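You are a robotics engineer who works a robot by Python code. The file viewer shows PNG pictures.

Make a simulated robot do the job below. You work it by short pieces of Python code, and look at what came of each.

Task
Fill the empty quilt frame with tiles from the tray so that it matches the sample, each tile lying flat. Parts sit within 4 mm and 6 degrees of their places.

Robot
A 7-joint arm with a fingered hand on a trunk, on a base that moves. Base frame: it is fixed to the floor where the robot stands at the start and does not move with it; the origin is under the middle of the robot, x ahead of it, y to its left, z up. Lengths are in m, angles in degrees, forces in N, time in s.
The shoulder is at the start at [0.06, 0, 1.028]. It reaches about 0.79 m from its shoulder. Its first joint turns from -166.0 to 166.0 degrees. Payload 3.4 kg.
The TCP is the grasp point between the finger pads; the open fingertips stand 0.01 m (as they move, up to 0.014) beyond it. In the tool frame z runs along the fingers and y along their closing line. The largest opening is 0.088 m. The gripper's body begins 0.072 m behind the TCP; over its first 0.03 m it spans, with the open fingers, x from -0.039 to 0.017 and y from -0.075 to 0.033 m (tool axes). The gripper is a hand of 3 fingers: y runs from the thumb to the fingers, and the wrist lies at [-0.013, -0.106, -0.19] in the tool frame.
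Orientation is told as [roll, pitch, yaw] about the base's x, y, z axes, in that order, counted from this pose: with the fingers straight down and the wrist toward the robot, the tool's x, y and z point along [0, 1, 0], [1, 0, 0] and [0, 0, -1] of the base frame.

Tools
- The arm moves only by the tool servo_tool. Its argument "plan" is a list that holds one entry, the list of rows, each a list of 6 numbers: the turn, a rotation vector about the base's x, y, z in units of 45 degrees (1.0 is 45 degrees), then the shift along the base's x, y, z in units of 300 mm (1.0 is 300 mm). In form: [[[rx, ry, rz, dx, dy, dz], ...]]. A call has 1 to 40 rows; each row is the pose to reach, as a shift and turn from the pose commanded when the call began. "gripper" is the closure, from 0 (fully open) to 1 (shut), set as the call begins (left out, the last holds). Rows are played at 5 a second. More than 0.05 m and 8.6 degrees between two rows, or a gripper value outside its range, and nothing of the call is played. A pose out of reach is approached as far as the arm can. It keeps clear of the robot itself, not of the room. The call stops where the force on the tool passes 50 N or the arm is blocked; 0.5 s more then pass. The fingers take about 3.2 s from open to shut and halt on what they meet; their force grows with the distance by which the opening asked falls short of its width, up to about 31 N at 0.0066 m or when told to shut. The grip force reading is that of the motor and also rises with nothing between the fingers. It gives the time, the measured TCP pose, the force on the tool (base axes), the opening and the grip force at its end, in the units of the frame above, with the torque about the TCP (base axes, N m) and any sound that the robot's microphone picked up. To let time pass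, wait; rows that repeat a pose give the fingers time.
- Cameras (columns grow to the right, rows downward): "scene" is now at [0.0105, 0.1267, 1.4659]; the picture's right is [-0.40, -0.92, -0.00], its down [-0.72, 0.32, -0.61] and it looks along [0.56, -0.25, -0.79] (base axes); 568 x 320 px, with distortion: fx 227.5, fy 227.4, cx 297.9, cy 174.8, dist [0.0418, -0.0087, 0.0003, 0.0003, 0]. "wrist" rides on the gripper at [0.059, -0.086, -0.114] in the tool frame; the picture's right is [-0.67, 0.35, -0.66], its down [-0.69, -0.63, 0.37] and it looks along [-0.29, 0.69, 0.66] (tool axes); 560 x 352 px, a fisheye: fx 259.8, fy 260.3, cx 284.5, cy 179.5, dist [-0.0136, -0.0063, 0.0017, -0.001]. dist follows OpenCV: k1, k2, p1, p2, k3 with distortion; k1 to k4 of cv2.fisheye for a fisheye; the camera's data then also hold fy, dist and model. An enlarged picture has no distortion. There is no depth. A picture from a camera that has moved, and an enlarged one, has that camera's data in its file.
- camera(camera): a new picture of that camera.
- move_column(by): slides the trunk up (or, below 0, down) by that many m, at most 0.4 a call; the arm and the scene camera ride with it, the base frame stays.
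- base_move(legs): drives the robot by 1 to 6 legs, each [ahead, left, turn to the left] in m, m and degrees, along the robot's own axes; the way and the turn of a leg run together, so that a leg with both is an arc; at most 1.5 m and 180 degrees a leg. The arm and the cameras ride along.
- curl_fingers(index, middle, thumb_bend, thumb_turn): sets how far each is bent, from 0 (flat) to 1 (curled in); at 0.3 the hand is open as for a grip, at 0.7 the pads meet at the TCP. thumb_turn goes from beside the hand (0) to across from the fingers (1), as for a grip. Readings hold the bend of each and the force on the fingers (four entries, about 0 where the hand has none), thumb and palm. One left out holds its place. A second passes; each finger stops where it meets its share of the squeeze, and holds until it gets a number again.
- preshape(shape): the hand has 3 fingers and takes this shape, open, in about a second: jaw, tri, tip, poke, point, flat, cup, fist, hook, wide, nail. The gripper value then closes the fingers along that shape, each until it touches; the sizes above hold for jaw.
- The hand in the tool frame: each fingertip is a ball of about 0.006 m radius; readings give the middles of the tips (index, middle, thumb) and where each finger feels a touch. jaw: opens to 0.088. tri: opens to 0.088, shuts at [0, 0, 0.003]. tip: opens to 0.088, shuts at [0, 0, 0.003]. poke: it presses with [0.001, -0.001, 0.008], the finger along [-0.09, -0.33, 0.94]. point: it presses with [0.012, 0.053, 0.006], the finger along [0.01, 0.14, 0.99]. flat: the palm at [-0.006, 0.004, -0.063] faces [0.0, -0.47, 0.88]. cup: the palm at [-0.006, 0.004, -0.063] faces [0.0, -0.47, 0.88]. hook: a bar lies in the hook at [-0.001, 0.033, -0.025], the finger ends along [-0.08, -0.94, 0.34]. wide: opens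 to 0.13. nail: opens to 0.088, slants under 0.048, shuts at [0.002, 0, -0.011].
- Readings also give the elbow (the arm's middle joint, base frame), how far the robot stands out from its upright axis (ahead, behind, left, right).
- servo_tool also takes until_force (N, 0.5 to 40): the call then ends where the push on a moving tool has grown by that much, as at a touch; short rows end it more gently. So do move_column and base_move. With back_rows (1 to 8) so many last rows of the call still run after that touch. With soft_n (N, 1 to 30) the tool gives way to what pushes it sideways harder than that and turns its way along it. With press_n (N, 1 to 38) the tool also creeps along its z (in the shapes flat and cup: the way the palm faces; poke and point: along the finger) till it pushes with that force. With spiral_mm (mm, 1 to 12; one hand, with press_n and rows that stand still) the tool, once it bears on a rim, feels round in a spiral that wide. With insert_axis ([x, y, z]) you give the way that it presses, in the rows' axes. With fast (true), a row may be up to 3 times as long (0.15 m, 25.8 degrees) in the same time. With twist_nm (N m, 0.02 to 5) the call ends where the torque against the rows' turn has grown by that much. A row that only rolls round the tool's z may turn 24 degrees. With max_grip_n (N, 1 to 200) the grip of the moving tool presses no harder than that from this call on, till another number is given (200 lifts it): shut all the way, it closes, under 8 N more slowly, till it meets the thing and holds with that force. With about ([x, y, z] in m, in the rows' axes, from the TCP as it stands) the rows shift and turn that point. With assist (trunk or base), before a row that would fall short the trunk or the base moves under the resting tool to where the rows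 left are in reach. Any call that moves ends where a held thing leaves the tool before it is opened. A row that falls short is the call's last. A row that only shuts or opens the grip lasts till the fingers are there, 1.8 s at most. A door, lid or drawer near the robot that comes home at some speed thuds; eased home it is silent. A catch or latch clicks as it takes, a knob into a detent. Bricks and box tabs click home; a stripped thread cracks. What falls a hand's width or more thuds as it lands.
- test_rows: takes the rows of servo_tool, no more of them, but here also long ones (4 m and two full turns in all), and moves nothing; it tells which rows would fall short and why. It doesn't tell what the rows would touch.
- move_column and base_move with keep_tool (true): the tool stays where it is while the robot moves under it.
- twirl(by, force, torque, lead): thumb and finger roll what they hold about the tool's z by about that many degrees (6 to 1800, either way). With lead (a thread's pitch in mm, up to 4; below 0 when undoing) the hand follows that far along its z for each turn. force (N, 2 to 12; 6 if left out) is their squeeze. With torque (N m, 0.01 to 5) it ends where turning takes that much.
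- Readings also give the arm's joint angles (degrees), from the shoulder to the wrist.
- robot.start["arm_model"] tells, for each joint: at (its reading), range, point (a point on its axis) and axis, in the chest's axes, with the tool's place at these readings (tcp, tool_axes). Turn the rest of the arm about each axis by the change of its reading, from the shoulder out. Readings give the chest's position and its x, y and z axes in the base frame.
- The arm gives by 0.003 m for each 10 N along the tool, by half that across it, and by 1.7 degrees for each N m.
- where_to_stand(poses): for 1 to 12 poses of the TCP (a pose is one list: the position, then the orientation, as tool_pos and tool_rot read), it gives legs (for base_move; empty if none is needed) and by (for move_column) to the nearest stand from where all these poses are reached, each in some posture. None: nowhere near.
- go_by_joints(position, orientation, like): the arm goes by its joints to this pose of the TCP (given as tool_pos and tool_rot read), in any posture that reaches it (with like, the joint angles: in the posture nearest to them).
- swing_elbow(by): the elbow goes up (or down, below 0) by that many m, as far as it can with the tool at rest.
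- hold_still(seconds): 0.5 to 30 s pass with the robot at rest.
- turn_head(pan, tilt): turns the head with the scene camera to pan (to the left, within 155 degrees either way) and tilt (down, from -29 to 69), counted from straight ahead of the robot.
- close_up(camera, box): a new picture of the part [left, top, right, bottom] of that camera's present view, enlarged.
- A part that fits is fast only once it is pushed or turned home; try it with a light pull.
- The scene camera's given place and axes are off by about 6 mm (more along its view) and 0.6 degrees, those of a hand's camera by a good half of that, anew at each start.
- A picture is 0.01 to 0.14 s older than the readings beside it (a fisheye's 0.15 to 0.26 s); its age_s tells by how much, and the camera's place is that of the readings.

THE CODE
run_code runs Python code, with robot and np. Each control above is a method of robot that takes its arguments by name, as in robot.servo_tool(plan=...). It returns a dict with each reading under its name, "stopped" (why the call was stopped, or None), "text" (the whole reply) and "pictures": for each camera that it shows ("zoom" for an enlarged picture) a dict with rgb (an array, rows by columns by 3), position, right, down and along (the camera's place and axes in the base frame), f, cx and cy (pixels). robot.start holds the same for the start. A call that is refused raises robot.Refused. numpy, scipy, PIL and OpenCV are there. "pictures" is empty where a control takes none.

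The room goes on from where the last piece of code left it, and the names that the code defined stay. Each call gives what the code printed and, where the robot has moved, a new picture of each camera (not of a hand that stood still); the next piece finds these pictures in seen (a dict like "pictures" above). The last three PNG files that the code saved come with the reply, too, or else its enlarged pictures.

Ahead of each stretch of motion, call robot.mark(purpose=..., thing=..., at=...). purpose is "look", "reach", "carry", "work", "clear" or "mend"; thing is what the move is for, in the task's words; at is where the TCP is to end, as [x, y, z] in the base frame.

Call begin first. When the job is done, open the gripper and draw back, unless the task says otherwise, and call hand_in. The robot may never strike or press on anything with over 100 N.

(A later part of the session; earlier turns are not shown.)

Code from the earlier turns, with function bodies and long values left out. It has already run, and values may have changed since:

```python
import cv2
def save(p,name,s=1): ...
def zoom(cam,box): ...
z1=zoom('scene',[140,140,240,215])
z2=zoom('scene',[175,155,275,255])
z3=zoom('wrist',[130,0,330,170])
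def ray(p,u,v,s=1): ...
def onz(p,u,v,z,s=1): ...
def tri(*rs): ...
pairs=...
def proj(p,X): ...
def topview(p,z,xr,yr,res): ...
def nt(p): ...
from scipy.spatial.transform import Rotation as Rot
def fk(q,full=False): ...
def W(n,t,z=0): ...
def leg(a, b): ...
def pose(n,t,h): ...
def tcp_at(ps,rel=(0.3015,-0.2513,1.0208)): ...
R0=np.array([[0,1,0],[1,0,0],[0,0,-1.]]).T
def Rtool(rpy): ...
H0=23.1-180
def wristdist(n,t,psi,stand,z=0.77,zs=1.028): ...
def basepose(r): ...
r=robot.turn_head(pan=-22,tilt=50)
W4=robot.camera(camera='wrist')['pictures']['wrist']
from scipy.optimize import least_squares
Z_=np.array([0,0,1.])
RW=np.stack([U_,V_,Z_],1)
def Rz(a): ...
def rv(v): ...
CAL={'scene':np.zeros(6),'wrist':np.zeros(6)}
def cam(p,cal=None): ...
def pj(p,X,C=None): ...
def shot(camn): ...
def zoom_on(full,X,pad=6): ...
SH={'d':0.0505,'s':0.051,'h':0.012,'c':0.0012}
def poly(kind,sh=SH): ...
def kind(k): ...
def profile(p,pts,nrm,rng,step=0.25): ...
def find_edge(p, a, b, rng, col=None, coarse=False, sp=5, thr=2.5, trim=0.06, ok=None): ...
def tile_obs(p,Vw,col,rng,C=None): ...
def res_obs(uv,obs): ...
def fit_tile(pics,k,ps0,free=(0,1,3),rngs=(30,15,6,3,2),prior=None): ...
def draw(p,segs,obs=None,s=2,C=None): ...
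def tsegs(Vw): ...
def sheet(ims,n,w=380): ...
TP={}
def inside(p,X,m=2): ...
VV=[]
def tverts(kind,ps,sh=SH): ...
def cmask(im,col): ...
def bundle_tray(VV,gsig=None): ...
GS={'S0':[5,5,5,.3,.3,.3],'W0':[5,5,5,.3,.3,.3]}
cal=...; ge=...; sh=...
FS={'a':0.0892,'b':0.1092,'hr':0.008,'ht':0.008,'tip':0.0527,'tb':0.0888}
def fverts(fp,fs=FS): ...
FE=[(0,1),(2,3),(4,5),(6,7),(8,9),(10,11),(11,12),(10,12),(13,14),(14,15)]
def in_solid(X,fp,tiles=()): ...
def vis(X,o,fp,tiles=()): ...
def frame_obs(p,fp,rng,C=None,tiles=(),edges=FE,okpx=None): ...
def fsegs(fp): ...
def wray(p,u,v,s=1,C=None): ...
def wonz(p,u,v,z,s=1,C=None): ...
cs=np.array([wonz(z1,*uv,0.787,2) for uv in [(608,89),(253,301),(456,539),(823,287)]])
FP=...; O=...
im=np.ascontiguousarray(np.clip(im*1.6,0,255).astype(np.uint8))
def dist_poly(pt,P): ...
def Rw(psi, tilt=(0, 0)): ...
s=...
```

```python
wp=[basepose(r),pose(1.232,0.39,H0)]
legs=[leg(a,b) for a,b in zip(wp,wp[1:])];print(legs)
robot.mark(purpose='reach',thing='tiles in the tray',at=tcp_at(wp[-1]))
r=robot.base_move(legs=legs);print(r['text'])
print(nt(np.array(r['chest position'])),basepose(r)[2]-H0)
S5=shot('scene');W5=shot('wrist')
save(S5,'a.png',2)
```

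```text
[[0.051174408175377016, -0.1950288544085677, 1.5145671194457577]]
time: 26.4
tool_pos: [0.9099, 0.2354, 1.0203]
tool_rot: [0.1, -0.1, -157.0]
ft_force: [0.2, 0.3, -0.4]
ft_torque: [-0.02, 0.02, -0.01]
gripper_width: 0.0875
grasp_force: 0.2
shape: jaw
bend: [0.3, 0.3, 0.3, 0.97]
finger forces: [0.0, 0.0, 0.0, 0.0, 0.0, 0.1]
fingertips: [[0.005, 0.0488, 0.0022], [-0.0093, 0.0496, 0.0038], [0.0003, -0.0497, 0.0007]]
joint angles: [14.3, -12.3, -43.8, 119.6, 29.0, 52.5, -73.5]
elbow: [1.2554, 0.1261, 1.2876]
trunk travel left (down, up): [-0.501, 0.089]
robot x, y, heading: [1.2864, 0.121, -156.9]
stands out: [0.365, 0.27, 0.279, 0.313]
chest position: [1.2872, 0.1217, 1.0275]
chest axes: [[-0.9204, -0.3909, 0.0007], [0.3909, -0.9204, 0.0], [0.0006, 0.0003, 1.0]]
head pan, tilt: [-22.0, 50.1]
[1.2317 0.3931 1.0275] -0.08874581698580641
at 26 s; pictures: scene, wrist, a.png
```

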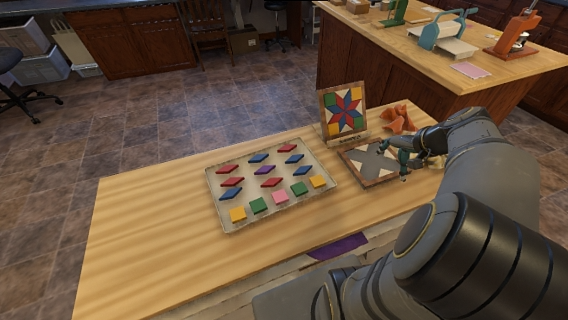

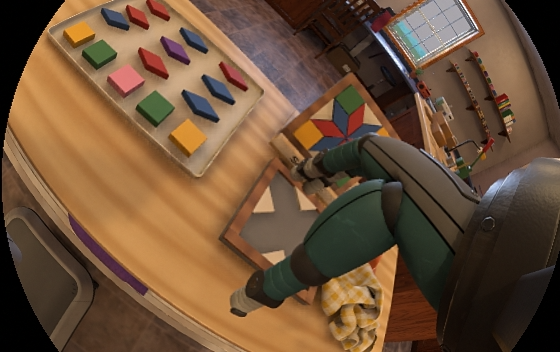

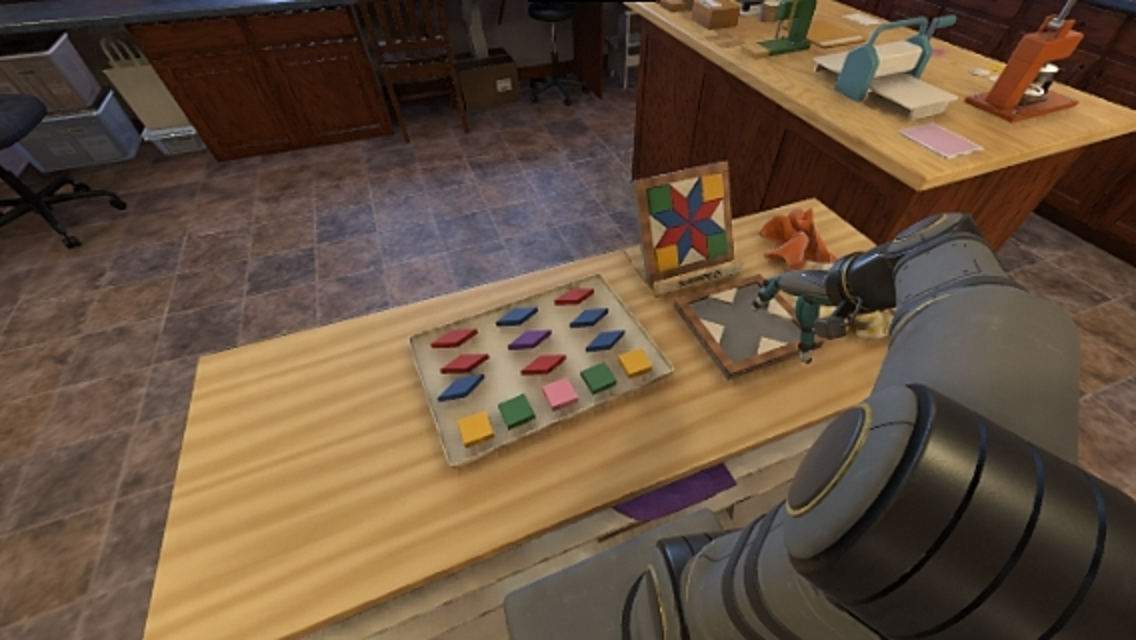

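```python
def add_views(g,full,ks,rngs=(20,10,5,3),pad=8):
    for k in ks:
        Vw=tverts(kind(k),TP[k])
        if not inside(full,Vw,1): continue
        p=zoom_on(full,Vw,pad)
        if p is None: continue
        ps,O,q=fit_tile([p],k,TP[k],rngs=rngs);print(g,k,((ps-TP[k])*[1e3,1e3,1e3,1]).round(2),q,p['f'])
        if q[0]>25: VV.append([g,p,k,O[0]])
add_views('S5',S5,TP);add_views('W5',W5,TP)
for g in ('S4','W4'): GS[g]=[1.5,1.5,1.5,.1,.1,.1]
(sh,cal,tp,ge),s=bundle_tray(VV,GS);SH.update(sh);CAL.update(cal);TP.update(tp)
print(sh,cal,ge,np.median(np.abs(s.fun)),TP['R1'],sep='\n')
def fit_frame(pics,fp0,free=(0,1,2,3),rngs=(8,4,2,1.5),tiles=(),prior=None,edges=FE,okpx=None):
    fp=np.array(fp0,float);free=list(free);sc=np.array([1e-3,1e-3,1e-3,1,1,1])[free];p0=fp.copy();Cs=[cam(p) for p in pics]
    for rng in rngs:
        O=[frame_obs(p,fp,rng,C,tiles,edges,(lambda pts,p=p:okpx(p,pts)) if okpx else None) for p,C in zip(pics,Cs)]
        def f(x):
            q=fp.copy();q[free]+=x*sc;X=fverts(q)
            return np.concatenate([res_obs(pj(p,X,C),o) for p,o,C in zip(pics,O,Cs)]+[(q-p0)[free]/sc*(0.001 if prior is None else np.array(prior))])
        s=least_squares(f,np.zeros(len(free)),loss='cauchy',f_scale=max(0.4,rng/4));fp[free]+=s.x*sc
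    e=s.fun[:-len(free)];return fp,O,(len(e),round(float(np.median(np.abs(e))),2))
fS5=zoom_on(S5,fverts(FP),4);fW5=zoom_on(W5,fverts(FP),4)
a,Oa,qa=fit_frame([fS5],FP);b,Ob,qb=fit_frame([fW5],FP);print(a,qa,b,qb)
save(draw(fS5,fsegs(a),Oa[0]),'a.png');save(draw(fW5,fsegs(b),Ob[0]),'b.png')
```

```text
S5 Y1 [ 0.47  0.01  0.   -0.05] (100, 0.13) 2266.3
S5 G1 [0.53 0.09 0.   0.02] (101, 0.08) 2201.5
S5 P [ 0.33  0.05  0.   -0.04] (103, 0.23) 2201.5
S5 G2 [0.52 0.03 0.   0.11] (103, 0.11) 2134.9
S5 Y2 [ 0.5  -0.06  0.    0.05] (105, 0.09) 2082.5
S5 B1 [ 0.68  0.13  0.   -0.05] (116, 0.2) 2690.7
S5 B2 [0.47 0.37 0.   0.01] (116, 0.23) 2797.2
S5 R1 [ 0.3   0.17  0.   -0.01] (116, 0.17) 2902.6
S5 R2 [ 0.58  0.04  0.   -0.03] (128, 0.2) 2690.7
S5 V [0.33 0.06 0.   0.11] (126, 0.11) 2788.1
S5 B3 [0.37 0.12 0.   0.08] (126, 0.14) 2902.6
S5 B4 [ 0.36 -0.02  0.    0.15] (123, 0.17) 2428.6
S5 R3 [0.35 0.21 0.   0.12] (135, 0.27) 2797.2
S5 R4 [0.35 0.21 0.   0.04] (130, 0.17) 2797.2
W5 Y1 [ 0.72  1.43  0.   -0.01] (203, 0.23) 2089.0
W5 G1 [ 0.77  1.4   0.   -0.02] (148, 0.27) 1702.7
W5 P [ 0.94  1.41  0.   -0.01] (169, 0.23) 1328.0
W5 G2 [1.1  1.36 0.   0.06] (150, 0.19) 999.4
W5 Y2 [1.3  1.25 0.   0.16] (65, 0.09) 372.8
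W5 B1 [ 0.98  1.47  0.   -0.14] (175, 0.34) 2089.0
W5 B2 [ 0.98  1.42  0.   -0.11] (168, 0.12) 2089.0
W5 R1 [ 0.97  1.41  0.   -0.13] (168, 0.15) 2089.0
W5 R2 [ 1.07  1.34  0.   -0.11] (205, 0.31) 1716.1
W5 V [ 1.19  1.38  0.   -0.18] (199, 0.16) 1873.0
W5 B3 [ 1.05  1.39  0.   -0.06] (188, 0.12) 1985.9
W5 B4 [ 1.53  1.29  0.   -0.12] (173, 0.2) 1104.0
W5 R3 [ 1.42  1.25  0.   -0.12] (192, 0.15) 1492.2
{'d': np.float64(0.05094413611138198), 's': np.float64(0.051102738901858485), 'h': np.float64(0.015519378017928633), 'c': np.float64(0.0015581809144901931), 'e': np.float64(0.0021359645284565847)}
{'scene': array([-0.0002,  0.0005,  0.0002,  0.1434, -0.0413,  0.2267]), 'wrist': array([-0.0014, -0.0004, -0.0027,  0.2562,  0.0337, -0.13  ])}
{'S0': array([-0.0001,  0.002 , -0.0036, -0.0983, -0.0101, -0.0687]), 'S4': array([ 0.0011,  0.0003,  0.0003,  0.0305, -0.0379,  0.0184]), 'S5': array([-0.0002, -0.0001,  0.    , -0.0139,  0.0373, -0.0017]), 'W0': array([ 0.0008, -0.0013,  0.0002, -0.0545, -0.1832, -0.0128]), 'W4': array([-0.0004, -0.0006,  0.0009,  0.0222,  0.0807, -0.0093]), 'W5': array([-0.    ,  0.0001, -0.0003,  0.0123, -0.0566, -0.0037])}
0.1650773441018934
[-0.2866 -0.5151  0.7674  0.8345]
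[ 0.0121 -0.7264  0.7808 -0.1042] (520, 0.17) [ 0.0141 -0.7255  0.7794 -0.0921] (446, 0.2)
at 26 s; pictures: a.png, b.png
```

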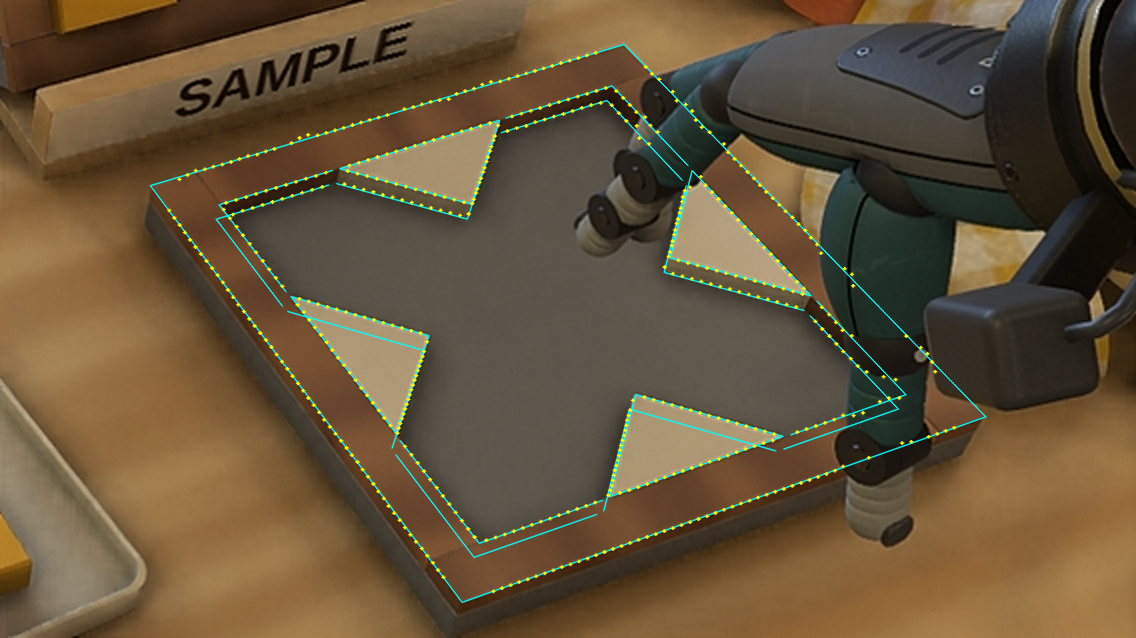

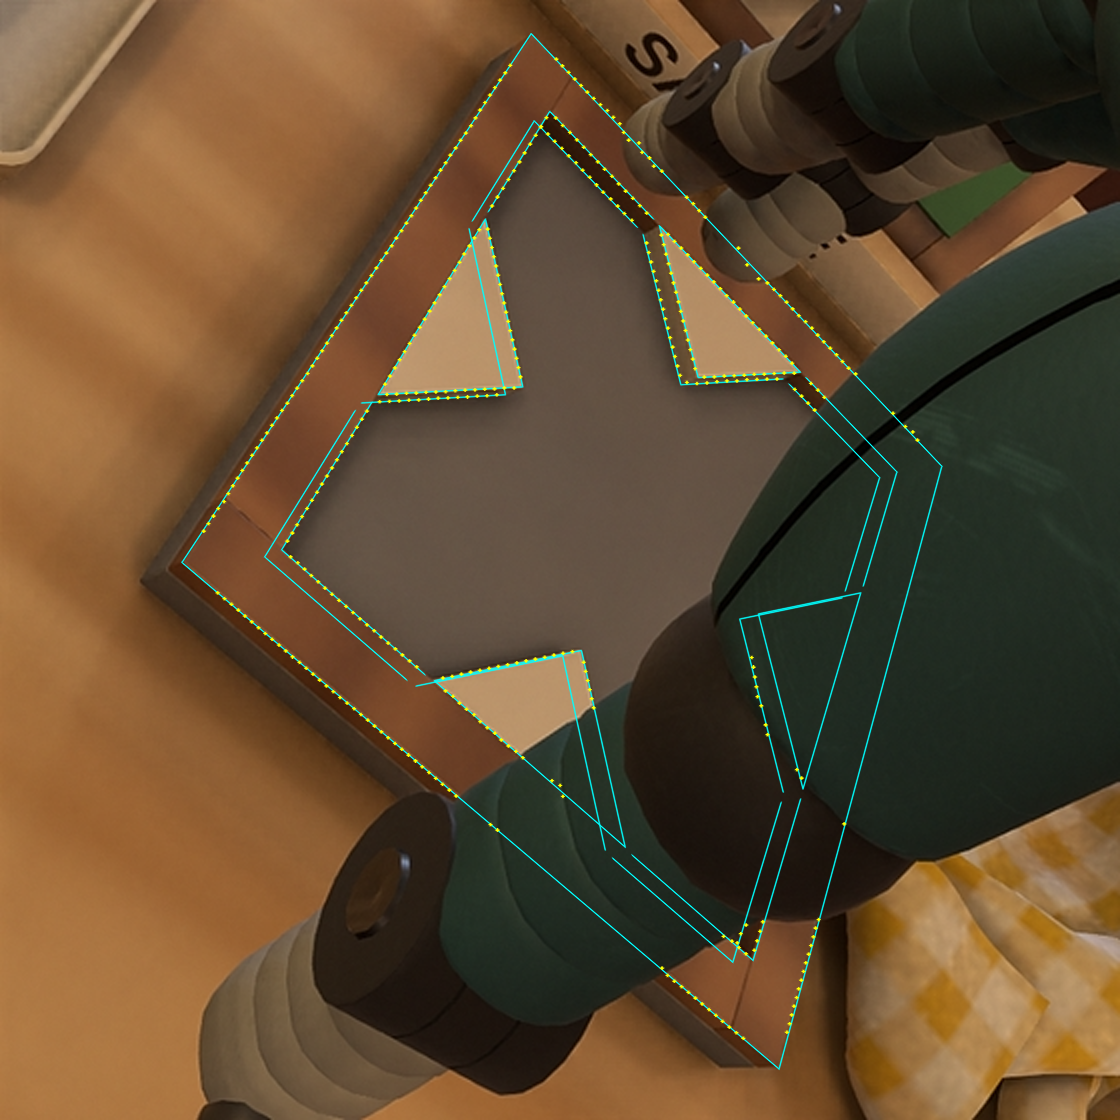

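```python
FP=b.copy()
from scipy.spatial.transform import Slerp
def meas(r): return RW.T@np.array(r['tool_pos']),RW.T@Rtool(r['tool_rot'])
CMD=list(meas(r));print(CMD[0],Rot.from_matrix(CMD[1]@Rw(0).T).as_rotvec(degrees=True))
def rows_of(poses):
    return [[*(RW@Rot.from_matrix(R@CMD[1].T).as_rotvec(degrees=True)/45).tolist(),*(RW@(P-CMD[0])/0.3).tolist()] for P,R in poses]
def path(P1,R1,via=(),step=0.04,astep=7.5,nmin=2,turn=(0,1)):
    # smooth Bezier through control points, eased at both ends
    ctrl=np.array([CMD[0],*via,P1]);ts=np.linspace(0,1,400)
    Q=np.repeat(ctrl[None],len(ts),0)
    while Q.shape[1]>1: Q=Q[:,:-1]*(1-ts[:,None,None])+Q[:,1:]*ts[:,None,None]
    Q=Q[:,0];L=np.concatenate([[0],np.cumsum(np.linalg.norm(np.diff(Q,axis=0),axis=1))])+ts*1e-9
    w=Rot.from_matrix(R1@CMD[1].T).as_rotvec(degrees=True)
    for n in range(nmin,41):
        x=np.arange(1,n+1)/n;sv=np.minimum(1,np.minimum((np.arange(n)+0.7)/2.7,(n-np.arange(n)-0.4)/2.6));sx=np.cumsum(sv)/sv.sum()
        Ps=np.stack([np.interp(sx*L[-1],L,Q[:,i]) for i in range(3)],1);ax=np.clip((sx-turn[0])/(turn[1]-turn[0]),0,1)
        if np.linalg.norm(np.diff(np.vstack([CMD[0],Ps]),axis=0),axis=1).max()<=step and np.diff(np.r_[0,ax]).max()*np.linalg.norm(w)<=astep: break
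    return [(P,rv(w*a)@CMD[1]) for P,a in zip(Ps,ax)]
def show(r):
    P,R=meas(r)
    print('t',r['time'],'stop',r['stopped'],'P',P,'err mm',((P-CMD[0])*1e3).round(1),'deg',Rot.from_matrix(R@CMD[1].T).as_rotvec(degrees=True).round(2),'F',(RW.T@np.array(r['ft_force'])).round(1),'w',r['gripper_width'],'gf',r['grasp_force'])
    print('  tips',r['fingertips'],'ff',r['finger forces'],'q',r['joint angles'],'chest z',r['chest position'][2])
    ex={k:v for k,v in r.items() if k not in robot.start};print('  ',ex) if ex else None
def play(poses,**kw):
    global r
    r=robot.servo_tool(plan=[rows_of(poses)],**kw)
    CMD[:]=poses[-1]
    show(r)
    if r['stopped']: print(r['text']);CMD[:]=meas(r)
    return r
def mark(purpose,thing,P): robot.mark(purpose=purpose,thing=thing,at=(RW@np.array(P)).round(4).tolist())
def grasp_pose(k,s,hc=0.0115,tz=0.007,tilt=(0,0)):
    t={22.5:0.0045,-22.5:-0.0025}.get(s,0.001)
    R=Rw(TP[k][3]+s,tilt);return TP[k][:3]+[0,0,hc]+R@[t,0,-tz],R
Pg,Rg=grasp_pose('R1',-22.5)
ps=path(Pg+[0,0,0.03],Rg,via=[Pg+[0,0,0.15]])
print(len(ps),robot.test_rows(plan=[rows_of(ps+[(Pg,Rg)])])['text'])
```

```text
[-0.1405 -0.9293  1.0203] [ 0.1001  0.0999 -0.0999]
15 every row is in reach
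fingertips at the last pose, as now bent (base frame): [[0.536, -0.065, 0.784], [0.535, -0.051, 0.783], [0.635, -0.058, 0.785]]
at 26 s; pictures: scene, wrist
```

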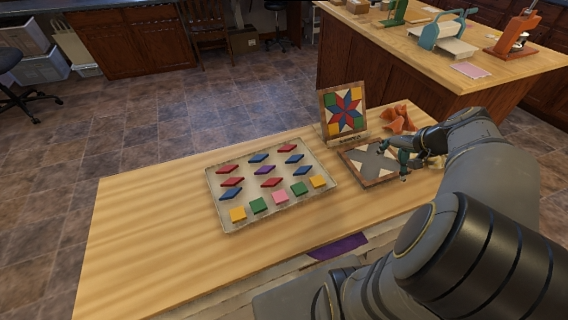

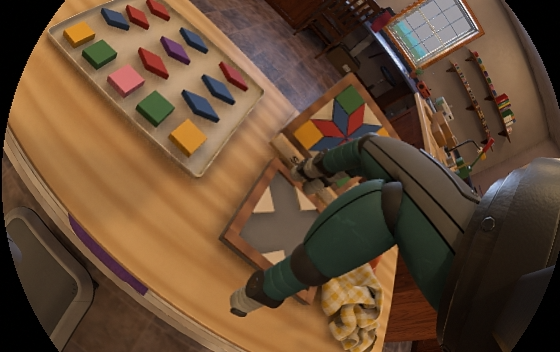

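```python
CMD[1]=Rw(-0.09)
mark('reach','red diamond tile',Pg)
play(path(Pg+[0,0,0.03],Rg,via=[Pg+[0,0,0.15]]),gripper=0.42)
W6=shot('wrist');S6=shot('scene')
def tips_w(r):
    P,R=meas(r);return P+np.array(r['fingertips'])@R.T
def draw_tips(im,p,r,s=2,C=None):
    C=C or cam(p)
    for X in tips_w(r):
        d=X-C[0];D=np.linalg.norm(d);d/=D;a=np.cross(d,Z_);a/=np.linalg.norm(a);b=np.cross(d,a)
        uv=pj(p,np.array([X+0.006*(a*np.cos(t)+b*np.sin(t)) for t in np.linspace(0,2*np.pi,40)]),C)
        cv2.polylines(im,[np.round(((uv+.5)*s-.5)*16).astype(np.int32)],True,(255,0,255),1,cv2.LINE_AA,4)
    return im
Vw=tverts('d',TP['R1'])
pw6=zoom_on(W6,np.vstack([Vw,tips_w(r)]),15);ps6=zoom_on(S6,np.vstack([Vw,tips_w(r)]),10)
save(draw_tips(draw(pw6,tsegs(Vw)),pw6,r),'a.png');save(draw_tips(draw(ps6,tsegs(Vw)),ps6,r),'b.png')
```

```text
t 30.6 stop None P [-0.2847 -0.5132  0.8169] err mm [-0.4  2.8  1. ] deg [ 0.19 -0.07  0.07] F [-0.3  0.5 -0.4] w 0.0502 gf 0.1
  tips [[0.0048, 0.0315, 0.0035], [-0.0082, 0.0304, 0.0028], [0.0005, -0.0317, 0.0023]] ff [0.0, 0.0, 0.0, 0.0, 0.0, 0.1] q [-4.3, 73.5, -34.8, 41.4, 32.7, 35.1, 3.9] chest z 1.0272
   {"joints allow a turn about the tool's z of": [20.0, -30.0]}
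at 31 s; pictures: scene, wrist, a.png, b.png
```

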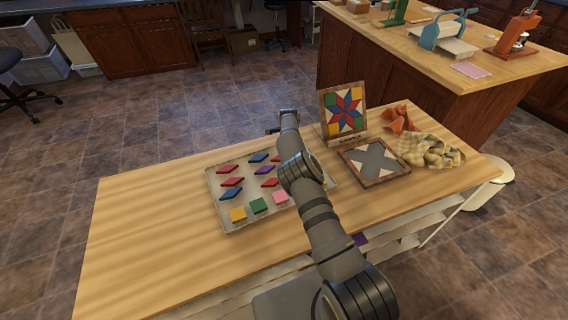

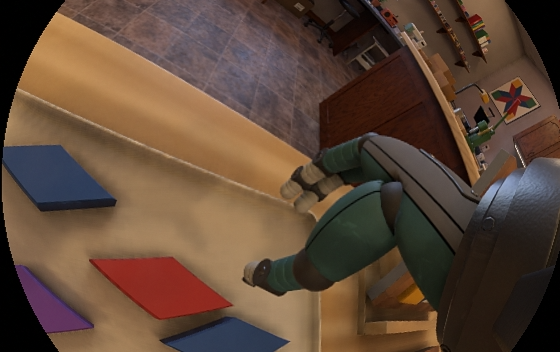

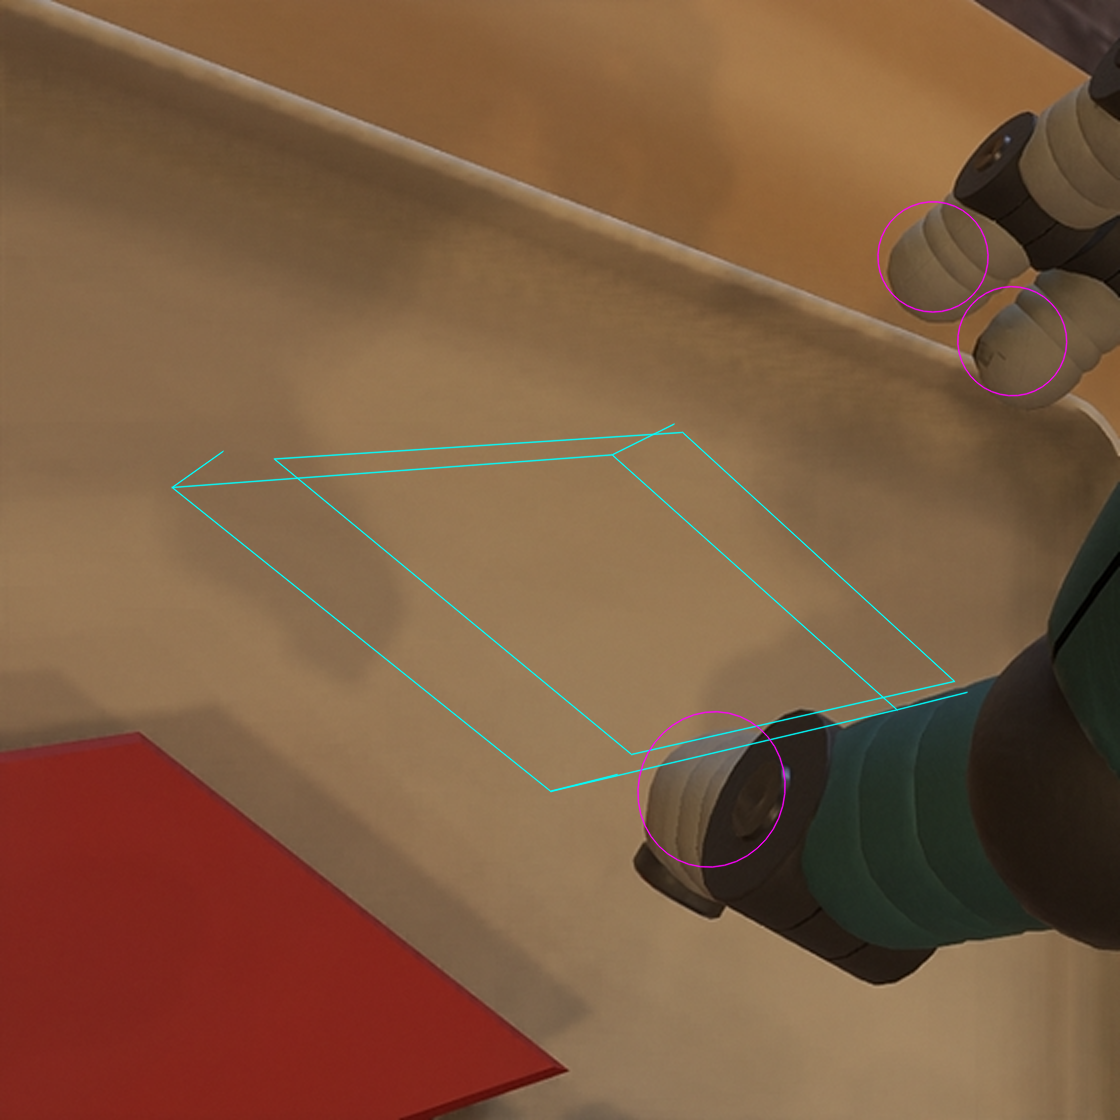

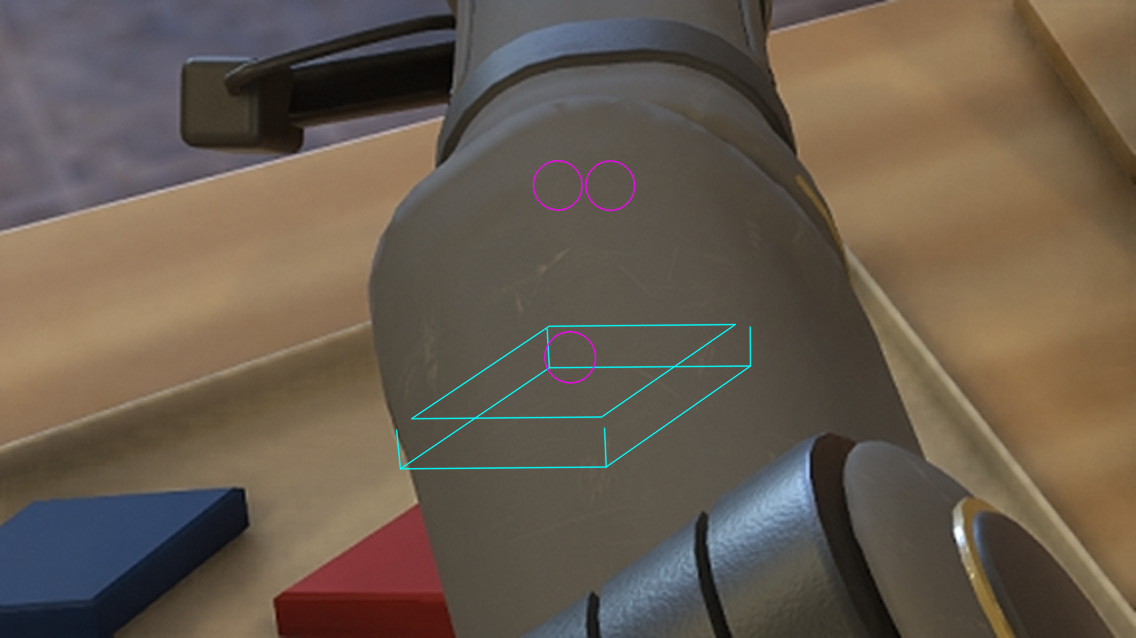

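```python
segs=sum([tsegs(tverts(kind(k),TP[k])) for k in TP],[])
allv=np.vstack([tverts(kind(k),TP[k]) for k in TP])
p=zoom_on(S6,allv,8);save(draw(p,segs),'a.png')
save(draw(W6,sum([tsegs(tverts(kind(k),TP[k])) for k in ('R1','B2','B3','V')],[])),'b.png')
print(r['chest position'],S6['position'],S5['position'])
print(wonz(W6,160,288,TP['R1'][2]+0.0155),TP['R1'])
```

```text
[1.2857, 0.1225, 1.0272] [ 1.3218 -0.0025  1.469 ] [ 1.3228 -0.0012  1.4691]
[-0.3366 -0.562   0.7829] [-0.2866 -0.5151  0.7674  0.8345]
at 31 s; pictures: a.png, b.png
```

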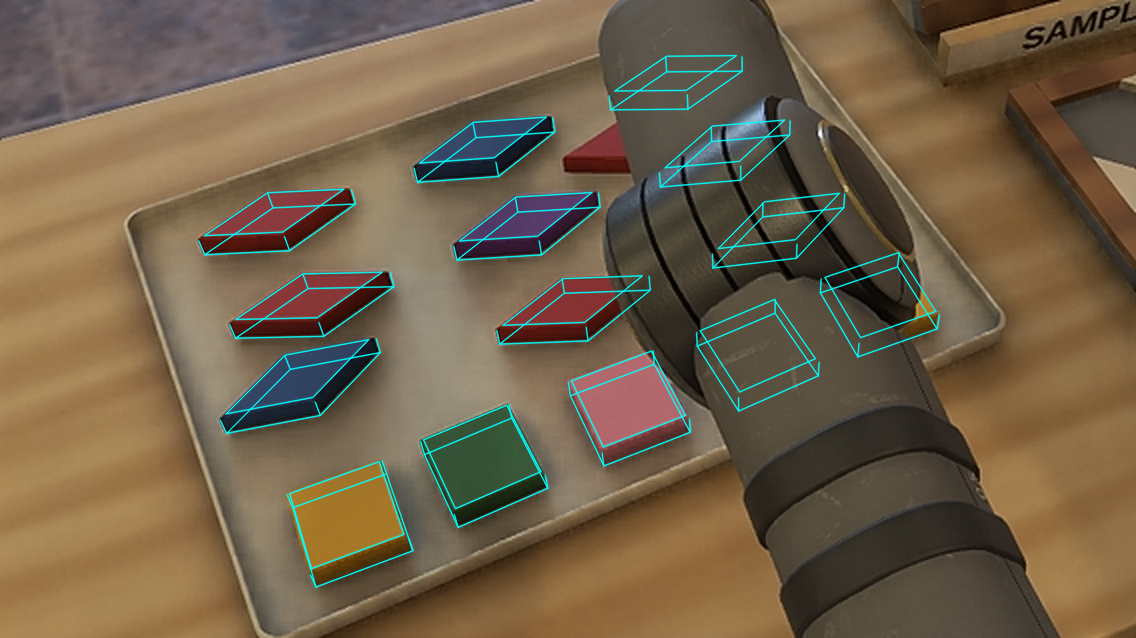

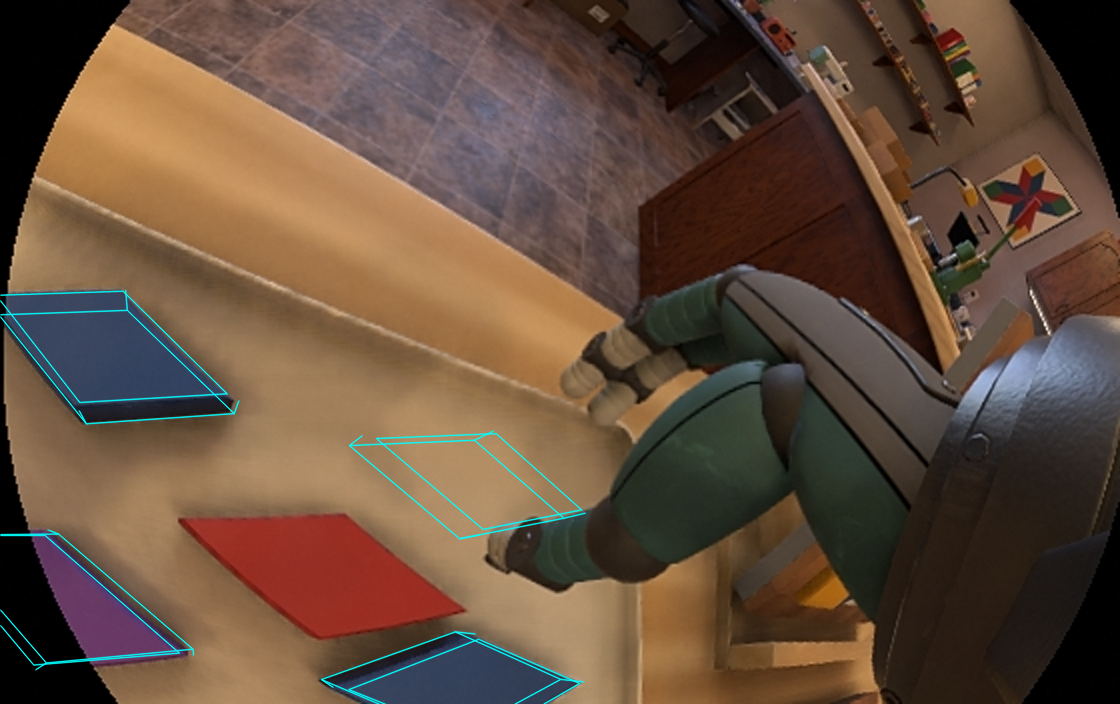

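```python
TP['R5']=np.array([-0.3366,-0.562,TP['R1'][2],3.0])
add_views('W6',W6,['R5'],rngs=(40,20,10,5,3),pad=10)
for k in ('B2','B3'):
    Vw=tverts('d',TP[k]);uv=pj(W6,Vw);good=(uv[:,0]>30)&(uv[:,1]<345)
    p=zoom_on(W6,Vw[good],6);ps,O,q=fit_tile([p],k,TP[k],rngs=(20,10,5,3));print(k,(ps-TP[k])*[1e3,1e3,1e3,1],q,p['f']);VV.append(['W6',p,k,O[0]])
add_views('S6',S6,['B3','V','R4','R3','B4','Y2','G2'])
for it in range(2):
    (sh,cal,tp,ge),s=bundle_tray(VV,GS);SH.update(sh);CAL.update(cal);TP.update(tp)
    for v in VV: v[3]=tile_obs(v[1],tverts(kind(v[2]),TP[v[2]]),v[2][0],3,cam(v[1],CAL[v[1]['cam']]+ge[v[0]]))
print(sh,cal,ge,np.median(np.abs(s.fun)),TP['R5'],sep='\n')
save(sheet([draw(p,tsegs(tverts(kind(k),TP[k])),o,1,cam(p,CAL[p['cam']]+ge[g])) for g,p,k,o in VV if g=='W6'],3,500),'a.png')
pt6=zoom_on(W6,tips_w(r),16);r6=r
save(draw_tips(draw(pt6,[]),pt6,r),'b.png')
```

```text
W6 R5 [ 3.64  1.19  0.   -3.57] (162, 0.05) 476.1
B2 [-0.9973 -0.7653  0.      0.0082] (160, 0.09) 766.6
B3 [-1.2131 -0.7541  0.     -0.006 ] (125, 0.04) 677.7
S6 B3 [-0.36  0.26  0.    0.06] (125, 0.12) 2902.6
S6 V [-0.45  0.23  0.    0.16] (126, 0.11) 2788.1
S6 R4 [-0.38  0.35  0.    0.02] (130, 0.15) 2797.2
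S6 R3 [-0.4   0.37  0.    0.11] (135, 0.22) 2797.2
S6 B4 [-0.39  0.18  0.    0.07] (123, 0.1) 2428.6
S6 Y2 [-0.3   0.17  0.    0.01] (105, 0.08) 2082.5
S6 G2 [-0.25  0.24  0.    0.07] (103, 0.1) 2134.9
{'d': np.float64(0.0508917522609492), 's': np.float64(0.05106567155135069), 'h': np.float64(0.015554130976278726), 'c': np.float64(0.0016084360340484476), 'e': np.float64(0.0021857117218689573)}
{'scene': array([ 0.0003, -0.    ,  0.0008,  0.1239, -0.0906,  0.1435]), 'wrist': array([-0.0009, -0.0005, -0.0018,  0.3372, -0.0265, -0.1721])}
{'S0': array([ 0.001 ,  0.0019, -0.0033, -0.0858, -0.0148, -0.0688]), 'S4': array([ 0.0016,  0.0006,  0.0004,  0.0382, -0.0564,  0.0228]), 'S5': array([-0.0001,  0.    ,  0.0002, -0.0083,  0.0177,  0.0022]), 'S6': array([-0.0003, -0.0002, -0.0002, -0.0155,  0.0367, -0.0116]), 'W0': array([ 0.0013, -0.0006,  0.0003, -0.0692, -0.1655, -0.0398]), 'W4': array([-0.0005, -0.0004,  0.0006,  0.0142,  0.093 , -0.0343]), 'W5': array([-0.0002,  0.0001, -0.0003,  0.0087, -0.0462, -0.0262]), 'W6': array([ 0.0002, -0.    ,  0.0001,  0.0223, -0.0314,  0.0458])}
0.15401586338266093
[-0.3323 -0.5599  0.7674 -0.4794]
at 31 s; pictures: a.png, b.png
```

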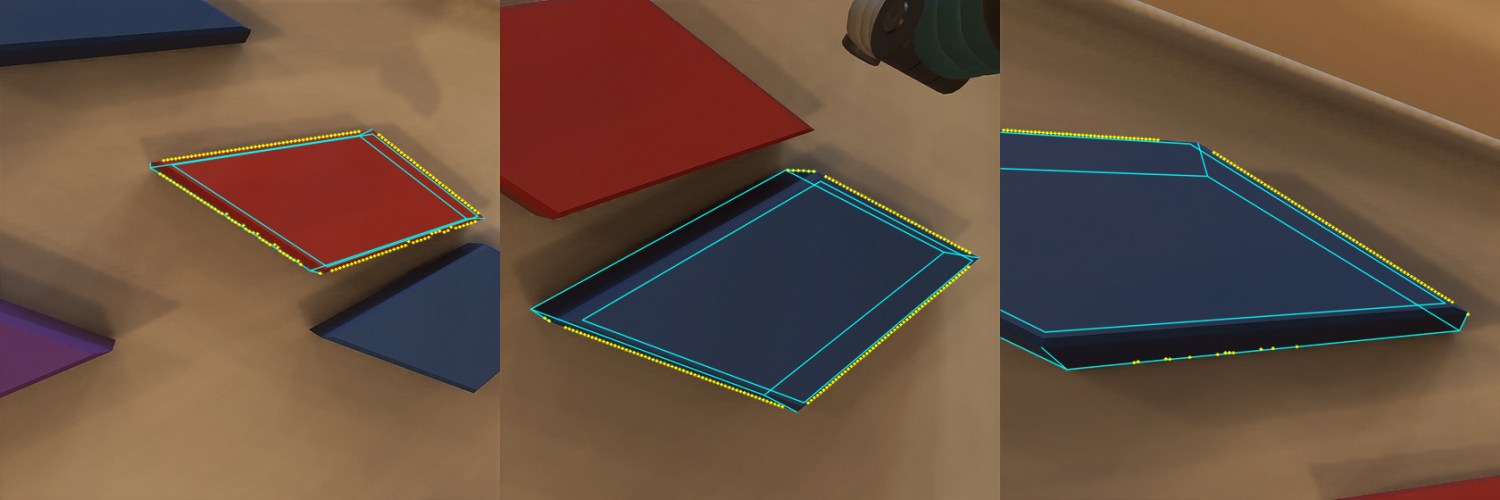

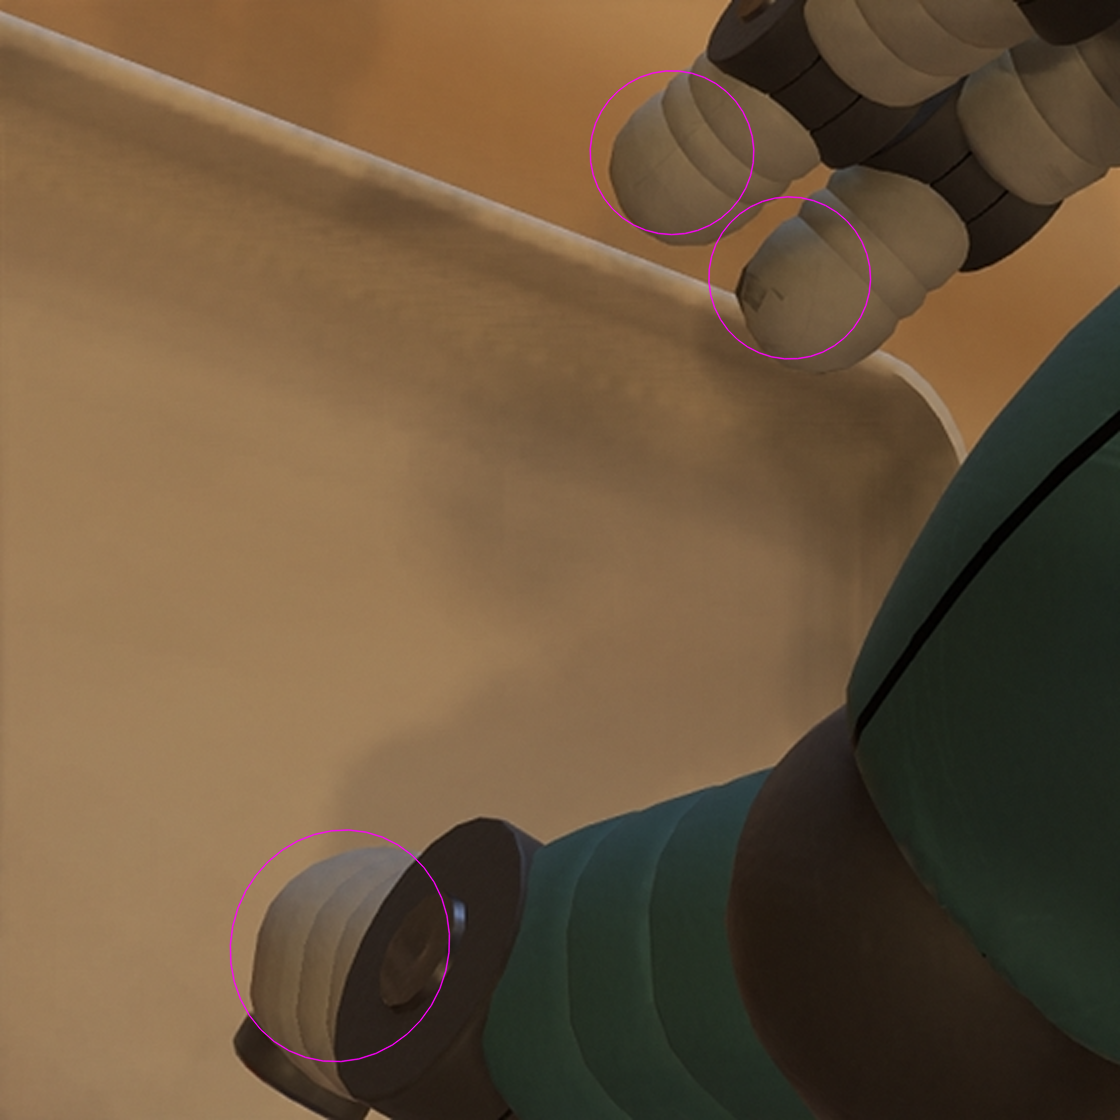

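```python
def cmask(im,col):
    r_,g,b=[im[...,i]+2. for i in range(3)]
    if col=='R': return (r_>1.9*g)&((b>0.7*g)|(r_>2.7*g))
    if col=='B': return ((b>1.03*r_)&(b>1.03*g))|((b>0.85*r_)&(b>0.95*g)&(r_<40))
    if col=='G': return ((g>1.05*r_)&(g>1.15*b))|((g>0.9*r_)&(g>1.2*b)&(r_<40))
    if col=='Y': return (b<0.3*r_)&(g>0.45*r_)&(g<r_)
    if col=='V': return (b>1.3*g)&(r_>1.15*g)
    if col=='P': return (r_>1.5*g)&(b>0.8*g)
TIPOBS=[(pt6,tips_w(r6),(np.array([(692,164),(819,291),(361,962)])+.5)/2-.5)]
def tipres(cal):
    return np.concatenate([((pj(p,X,cam(p,cal))-uv)/p['f']*0.16/0.0007).ravel() for p,X,uv in TIPOBS])
import inspect
def bundle_tray(VV,gsig=None):
    ks=list(TP);gs=sorted({v[0] for v in VV});m6=np.array([1e-3]*3+[1]*3)
    x0=np.concatenate([[SH[c]*1e3 for c in 'dshce'],[TP['Y1'][2]*1e3],CAL['scene']/m6,CAL['wrist']/m6]+[TP[k][[0,1,3]]*[1e3,1e3,1] for k in ks]+[np.concatenate([ge.get(g,np.zeros(6))/m6 for g in gs])])
    sig=np.array([(gsig or {}).get(g,[.7,.7,.7,.1,.1,.1]) for g in gs])
    def un(x):
        sh=dict(zip('dshce',x[:5]*1e-3));cal={'scene':x[6:12]*m6,'wrist':x[12:18]*m6}
        tp={k:np.array([x[18+3*i]*1e-3,x[19+3*i]*1e-3,x[5]*1e-3,x[20+3*i]]) for i,k in enumerate(ks)}
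        ge=dict(zip(gs,x[18+3*len(ks):].reshape(-1,6)*m6));return sh,cal,tp,ge
    def f(x):
        sh,cal,tp,ge=un(x);Cs={};out=[];Vs={k:tverts(kind(k),tp[k],sh) for k in ks}
        for g,p,k,o in VV:
            if g not in Cs: Cs[g]=cam(p,cal[p['cam']]+ge[g])
            e=res_obs(pj(p,Vs[k],Cs[g]),o);out.append(0.5*np.sign(e)*np.sqrt(np.log1p(e*e)))
        out+=[x[6:12]/[5,5,7,.5,.5,.5],x[12:18]/[3,3,4,.3,.3,.3],(x[18+3*len(ks):].reshape(-1,6)/sig).ravel(),[(x[3]-1)/0.5,(x[4]-1.8)/0.5],tipres(cal['wrist'])]
        return np.concatenate(out)
    s=least_squares(f,x0,x_scale='jac',max_nfev=25);return un(s.x),s
for v in VV: v[3]=tile_obs(v[1],tverts(kind(v[2]),TP[v[2]]),v[2][0],3,cam(v[1],CAL[v[1]['cam']]+ge[v[0]]))
(sh,cal,tp,ge),s=bundle_tray(VV,GS);SH.update(sh);CAL.update(cal);TP.update(tp)
print(sh,cal,ge,tipres(CAL['wrist'])*0.7,TP['R5'],sep='\n')
p=[v[1] for v in VV if v[2]=='R5'][0]
ps,O,q=fit_tile([p],'R5',TP['R5'],free=(0,1,2,3),rngs=(6,3,2));print(ps,q)
GONE={'R1'}
def clearance(k,Pg,Rg,half):
    tips=[Pg+Rg@[x,y,0] for x,y in ((0.005,half),(-0.009,half),(0,-half))]
    return min((round(float(dist_poly(p[:2],tverts(kind(j),TP[j])[:4,:2]))*1e3-6,1),j) for p in tips for j in TP if j!=k and j not in GONE)
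print(clearance('R5',*grasp_pose('R5',-22.5),0.0317))
```

```text
{'d': np.float64(0.05087680622000064), 's': np.float64(0.05105626137629584), 'h': np.float64(0.015572429804398364), 'c': np.float64(0.0016173878793028613), 'e': np.float64(0.0022014306107337083)}
{'scene': array([-0.0009,  0.0007,  0.0022,  0.1318, -0.0788,  0.1801]), 'wrist': array([-0.0025, -0.0013, -0.0008,  0.3122,  0.0045, -0.1535])}
{'S0': array([ 0.0029,  0.0021, -0.0035, -0.0887, -0.0041, -0.069 ]), 'S4': array([ 0.0011,  0.0004,  0.0003,  0.0319, -0.0396,  0.0184]), 'S5': array([-0.0001, -0.    ,  0.0001, -0.009 ,  0.0144,  0.0011]), 'S6': array([-0.0002, -0.0001, -0.0001, -0.0078,  0.0225, -0.0046]), 'W0': array([ 0.0018,  0.0014,  0.0002, -0.0717, -0.1395, -0.0136]), 'W4': array([-0.0003, -0.0004,  0.0007,  0.0195,  0.0772, -0.0217]), 'W5': array([-0.0001,  0.0002, -0.0002,  0.0182, -0.0551, -0.0118]), 'W6': array([ 0.0001,  0.0001, -0.    , -0.0126,  0.0113,  0.0227])}
[-0.0017 -0.1365 -0.6041 -0.228   0.302   0.0659]
[-0.3332 -0.5591  0.7661 -0.5383]
[-0.3333 -0.5591  0.766  -0.5181] (156, 0.05)
(9.1, 'B2')
at 31 s; pictures: none, as the robot has not moved
```

```python
Pg,Rg=grasp_pose('R5',-22.5,hc=0.0105,tz=0.003)
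CMD[:]=meas(r)
mark('reach','red diamond tile',Pg)
play(path(Pg,Rg,via=[Pg+[0,0,0.04],Pg+[0,0,0.04],Pg+[0,0,0.03]],step=0.018))
def look_tile(k,ps0,free=(0,1,2,3),rngs=(20,10,5,3,2),prior=None,name='a.png'):
    global Wn,pw_
    Wn=shot('wrist');Vw=tverts(kind(k),ps0)
    pw_=zoom_on(Wn,np.vstack([Vw,tips_w(r)]),10)
    ps,O,q=fit_tile([pw_],k,ps0,free=free,rngs=rngs,prior=prior)
    save(draw_tips(draw(pw_,tsegs(tverts(kind(k),ps)),O[0]),pw_,r),name)
    P,R=meas(r);print(k,'pose',ps,q,'moved',((ps-ps0)[:3]*1e3).round(1),'| in tool mm',((ps[:3]-P)@R*1e3).round(2),'ball h',((tips_w(r)[:,2]-ps[2])*1e3).round(1))
    return ps
ps=look_tile('R5',TP['R5'])
```

```text
t 32.7 stop None P [-0.3295 -0.5611  0.7794] err mm [ 1.5 -1.  -0.2] deg [0.08 0.18 0.04] F [-0.5  0.1  0. ] w 0.0502 gf 0.1
  tips [[0.0048, 0.0315, 0.0035], [-0.0082, 0.0304, 0.0028], [0.0005, -0.0317, 0.0023]] ff [0.0, 0.1, 0.0, 0.0, 0.1, 0.0] q [-16.7, 64.5, -34.6, 68.7, 36.6, 20.6, 1.5] chest z 1.0261
   {"joints allow a turn about the tool's z of": [50.0, -70.0]}
R5 pose [-0.3322 -0.5594  0.7651 -0.6116] (173, 0.1) moved [ 1.  -0.3 -1. ] | in tool mm [ 3.18  0.5  14.3 ] ball h [10.8 11.5 12. ]
at 33 s; pictures: scene, wrist, a.png
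```

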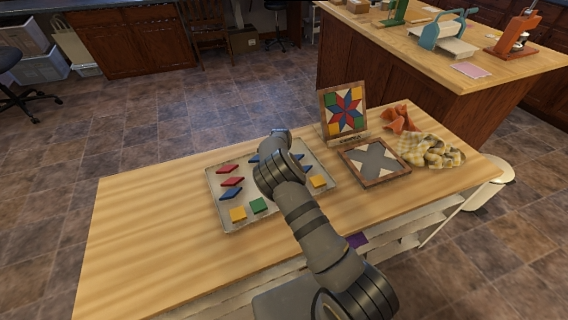

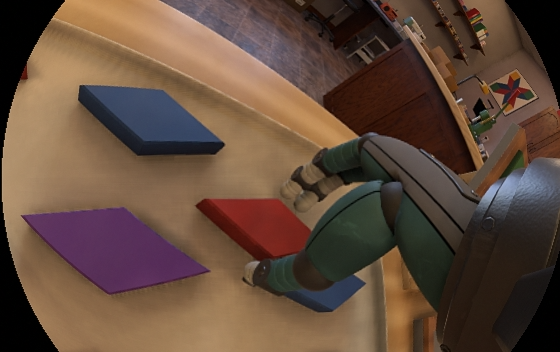

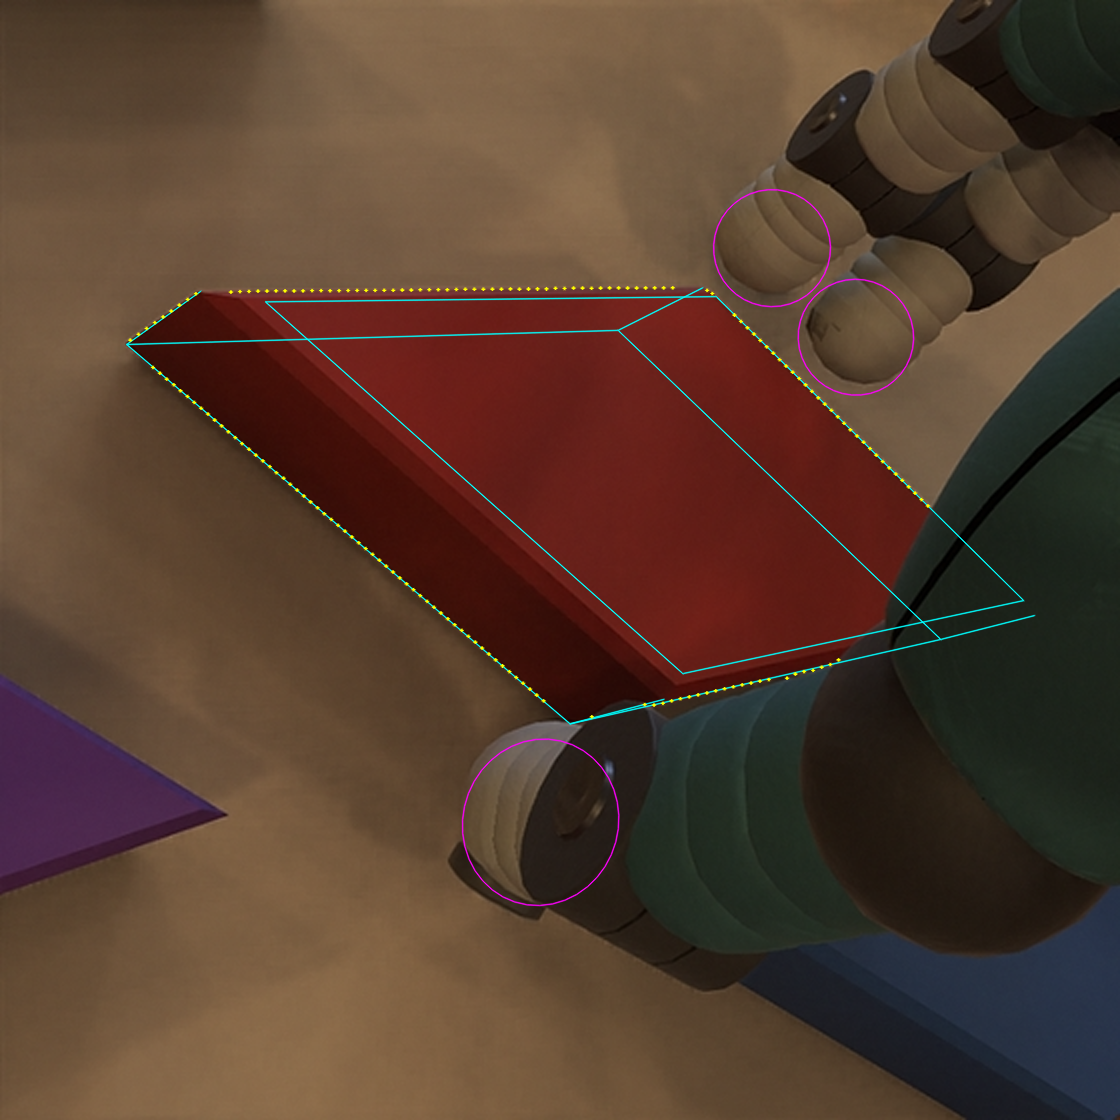

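```python
pw7=pw_;ps7=ps.copy()
play([tuple(CMD)],gripper=1.0,max_grip_n=6)
ps=look_tile('R5',ps,free=(0,1,2,3,4,5))
```

```text
t 34.3 stop None P [-0.3292 -0.5611  0.7795] err mm [ 1.7 -1.  -0.1] deg [0.08 0.18 0.04] F [0.5 0.1 1.1] w 0.0308 gf 5.7
  tips [[0.0051, 0.0213, 0.004], [-0.009, 0.0217, 0.0036], [0.0004, -0.0233, 0.0022]] ff [3.9, 2.3, 0.0, 0.1, 6.0, 0.1] q [-16.7, 64.5, -34.6, 68.8, 36.5, 20.6, 1.5] chest z 1.0261
   {'mean force': [0.02, -0.08, -0.04], 'touch': [[0.0056, 0.017, 0.004], [-0.0091, 0.0169, 0.0025], [-0.0002, -0.0191, 0.0019]], "joints allow a turn about the tool's z of": [50.0, -70.0]}
Traceback (most recent call last):
  File "code28", line 4, in <module>
    ps=look_tile('R5',ps,free=(0,1,2,3,4,5))
  File "code27", line 10, in look_tile
    ps,O,q=fit_tile([pw_],k,ps0,free=free,rngs=rngs,prior=prior)
           ~~~~~~~~^^^^^^^^^^^^^^^^^^^^^^^^^^^^^^^^^^^^^^^^^^^^^
  File "code15", line 96, in fit_tile
    s=least_squares(f,np.zeros(len(free)),loss='cauchy',f_scale=max(0.5,rng/4));ps[free]+=s.x*sc
  File "code15", line 93, in f
    q=ps.copy();q[free]+=x*sc;Vw=tverts(kind(k),q)
                ~^^^^^^
IndexError: index 4 is out of bounds for axis 0 with size 4
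at 34 s; pictures: scene, wrist, 119_zoom.png
```

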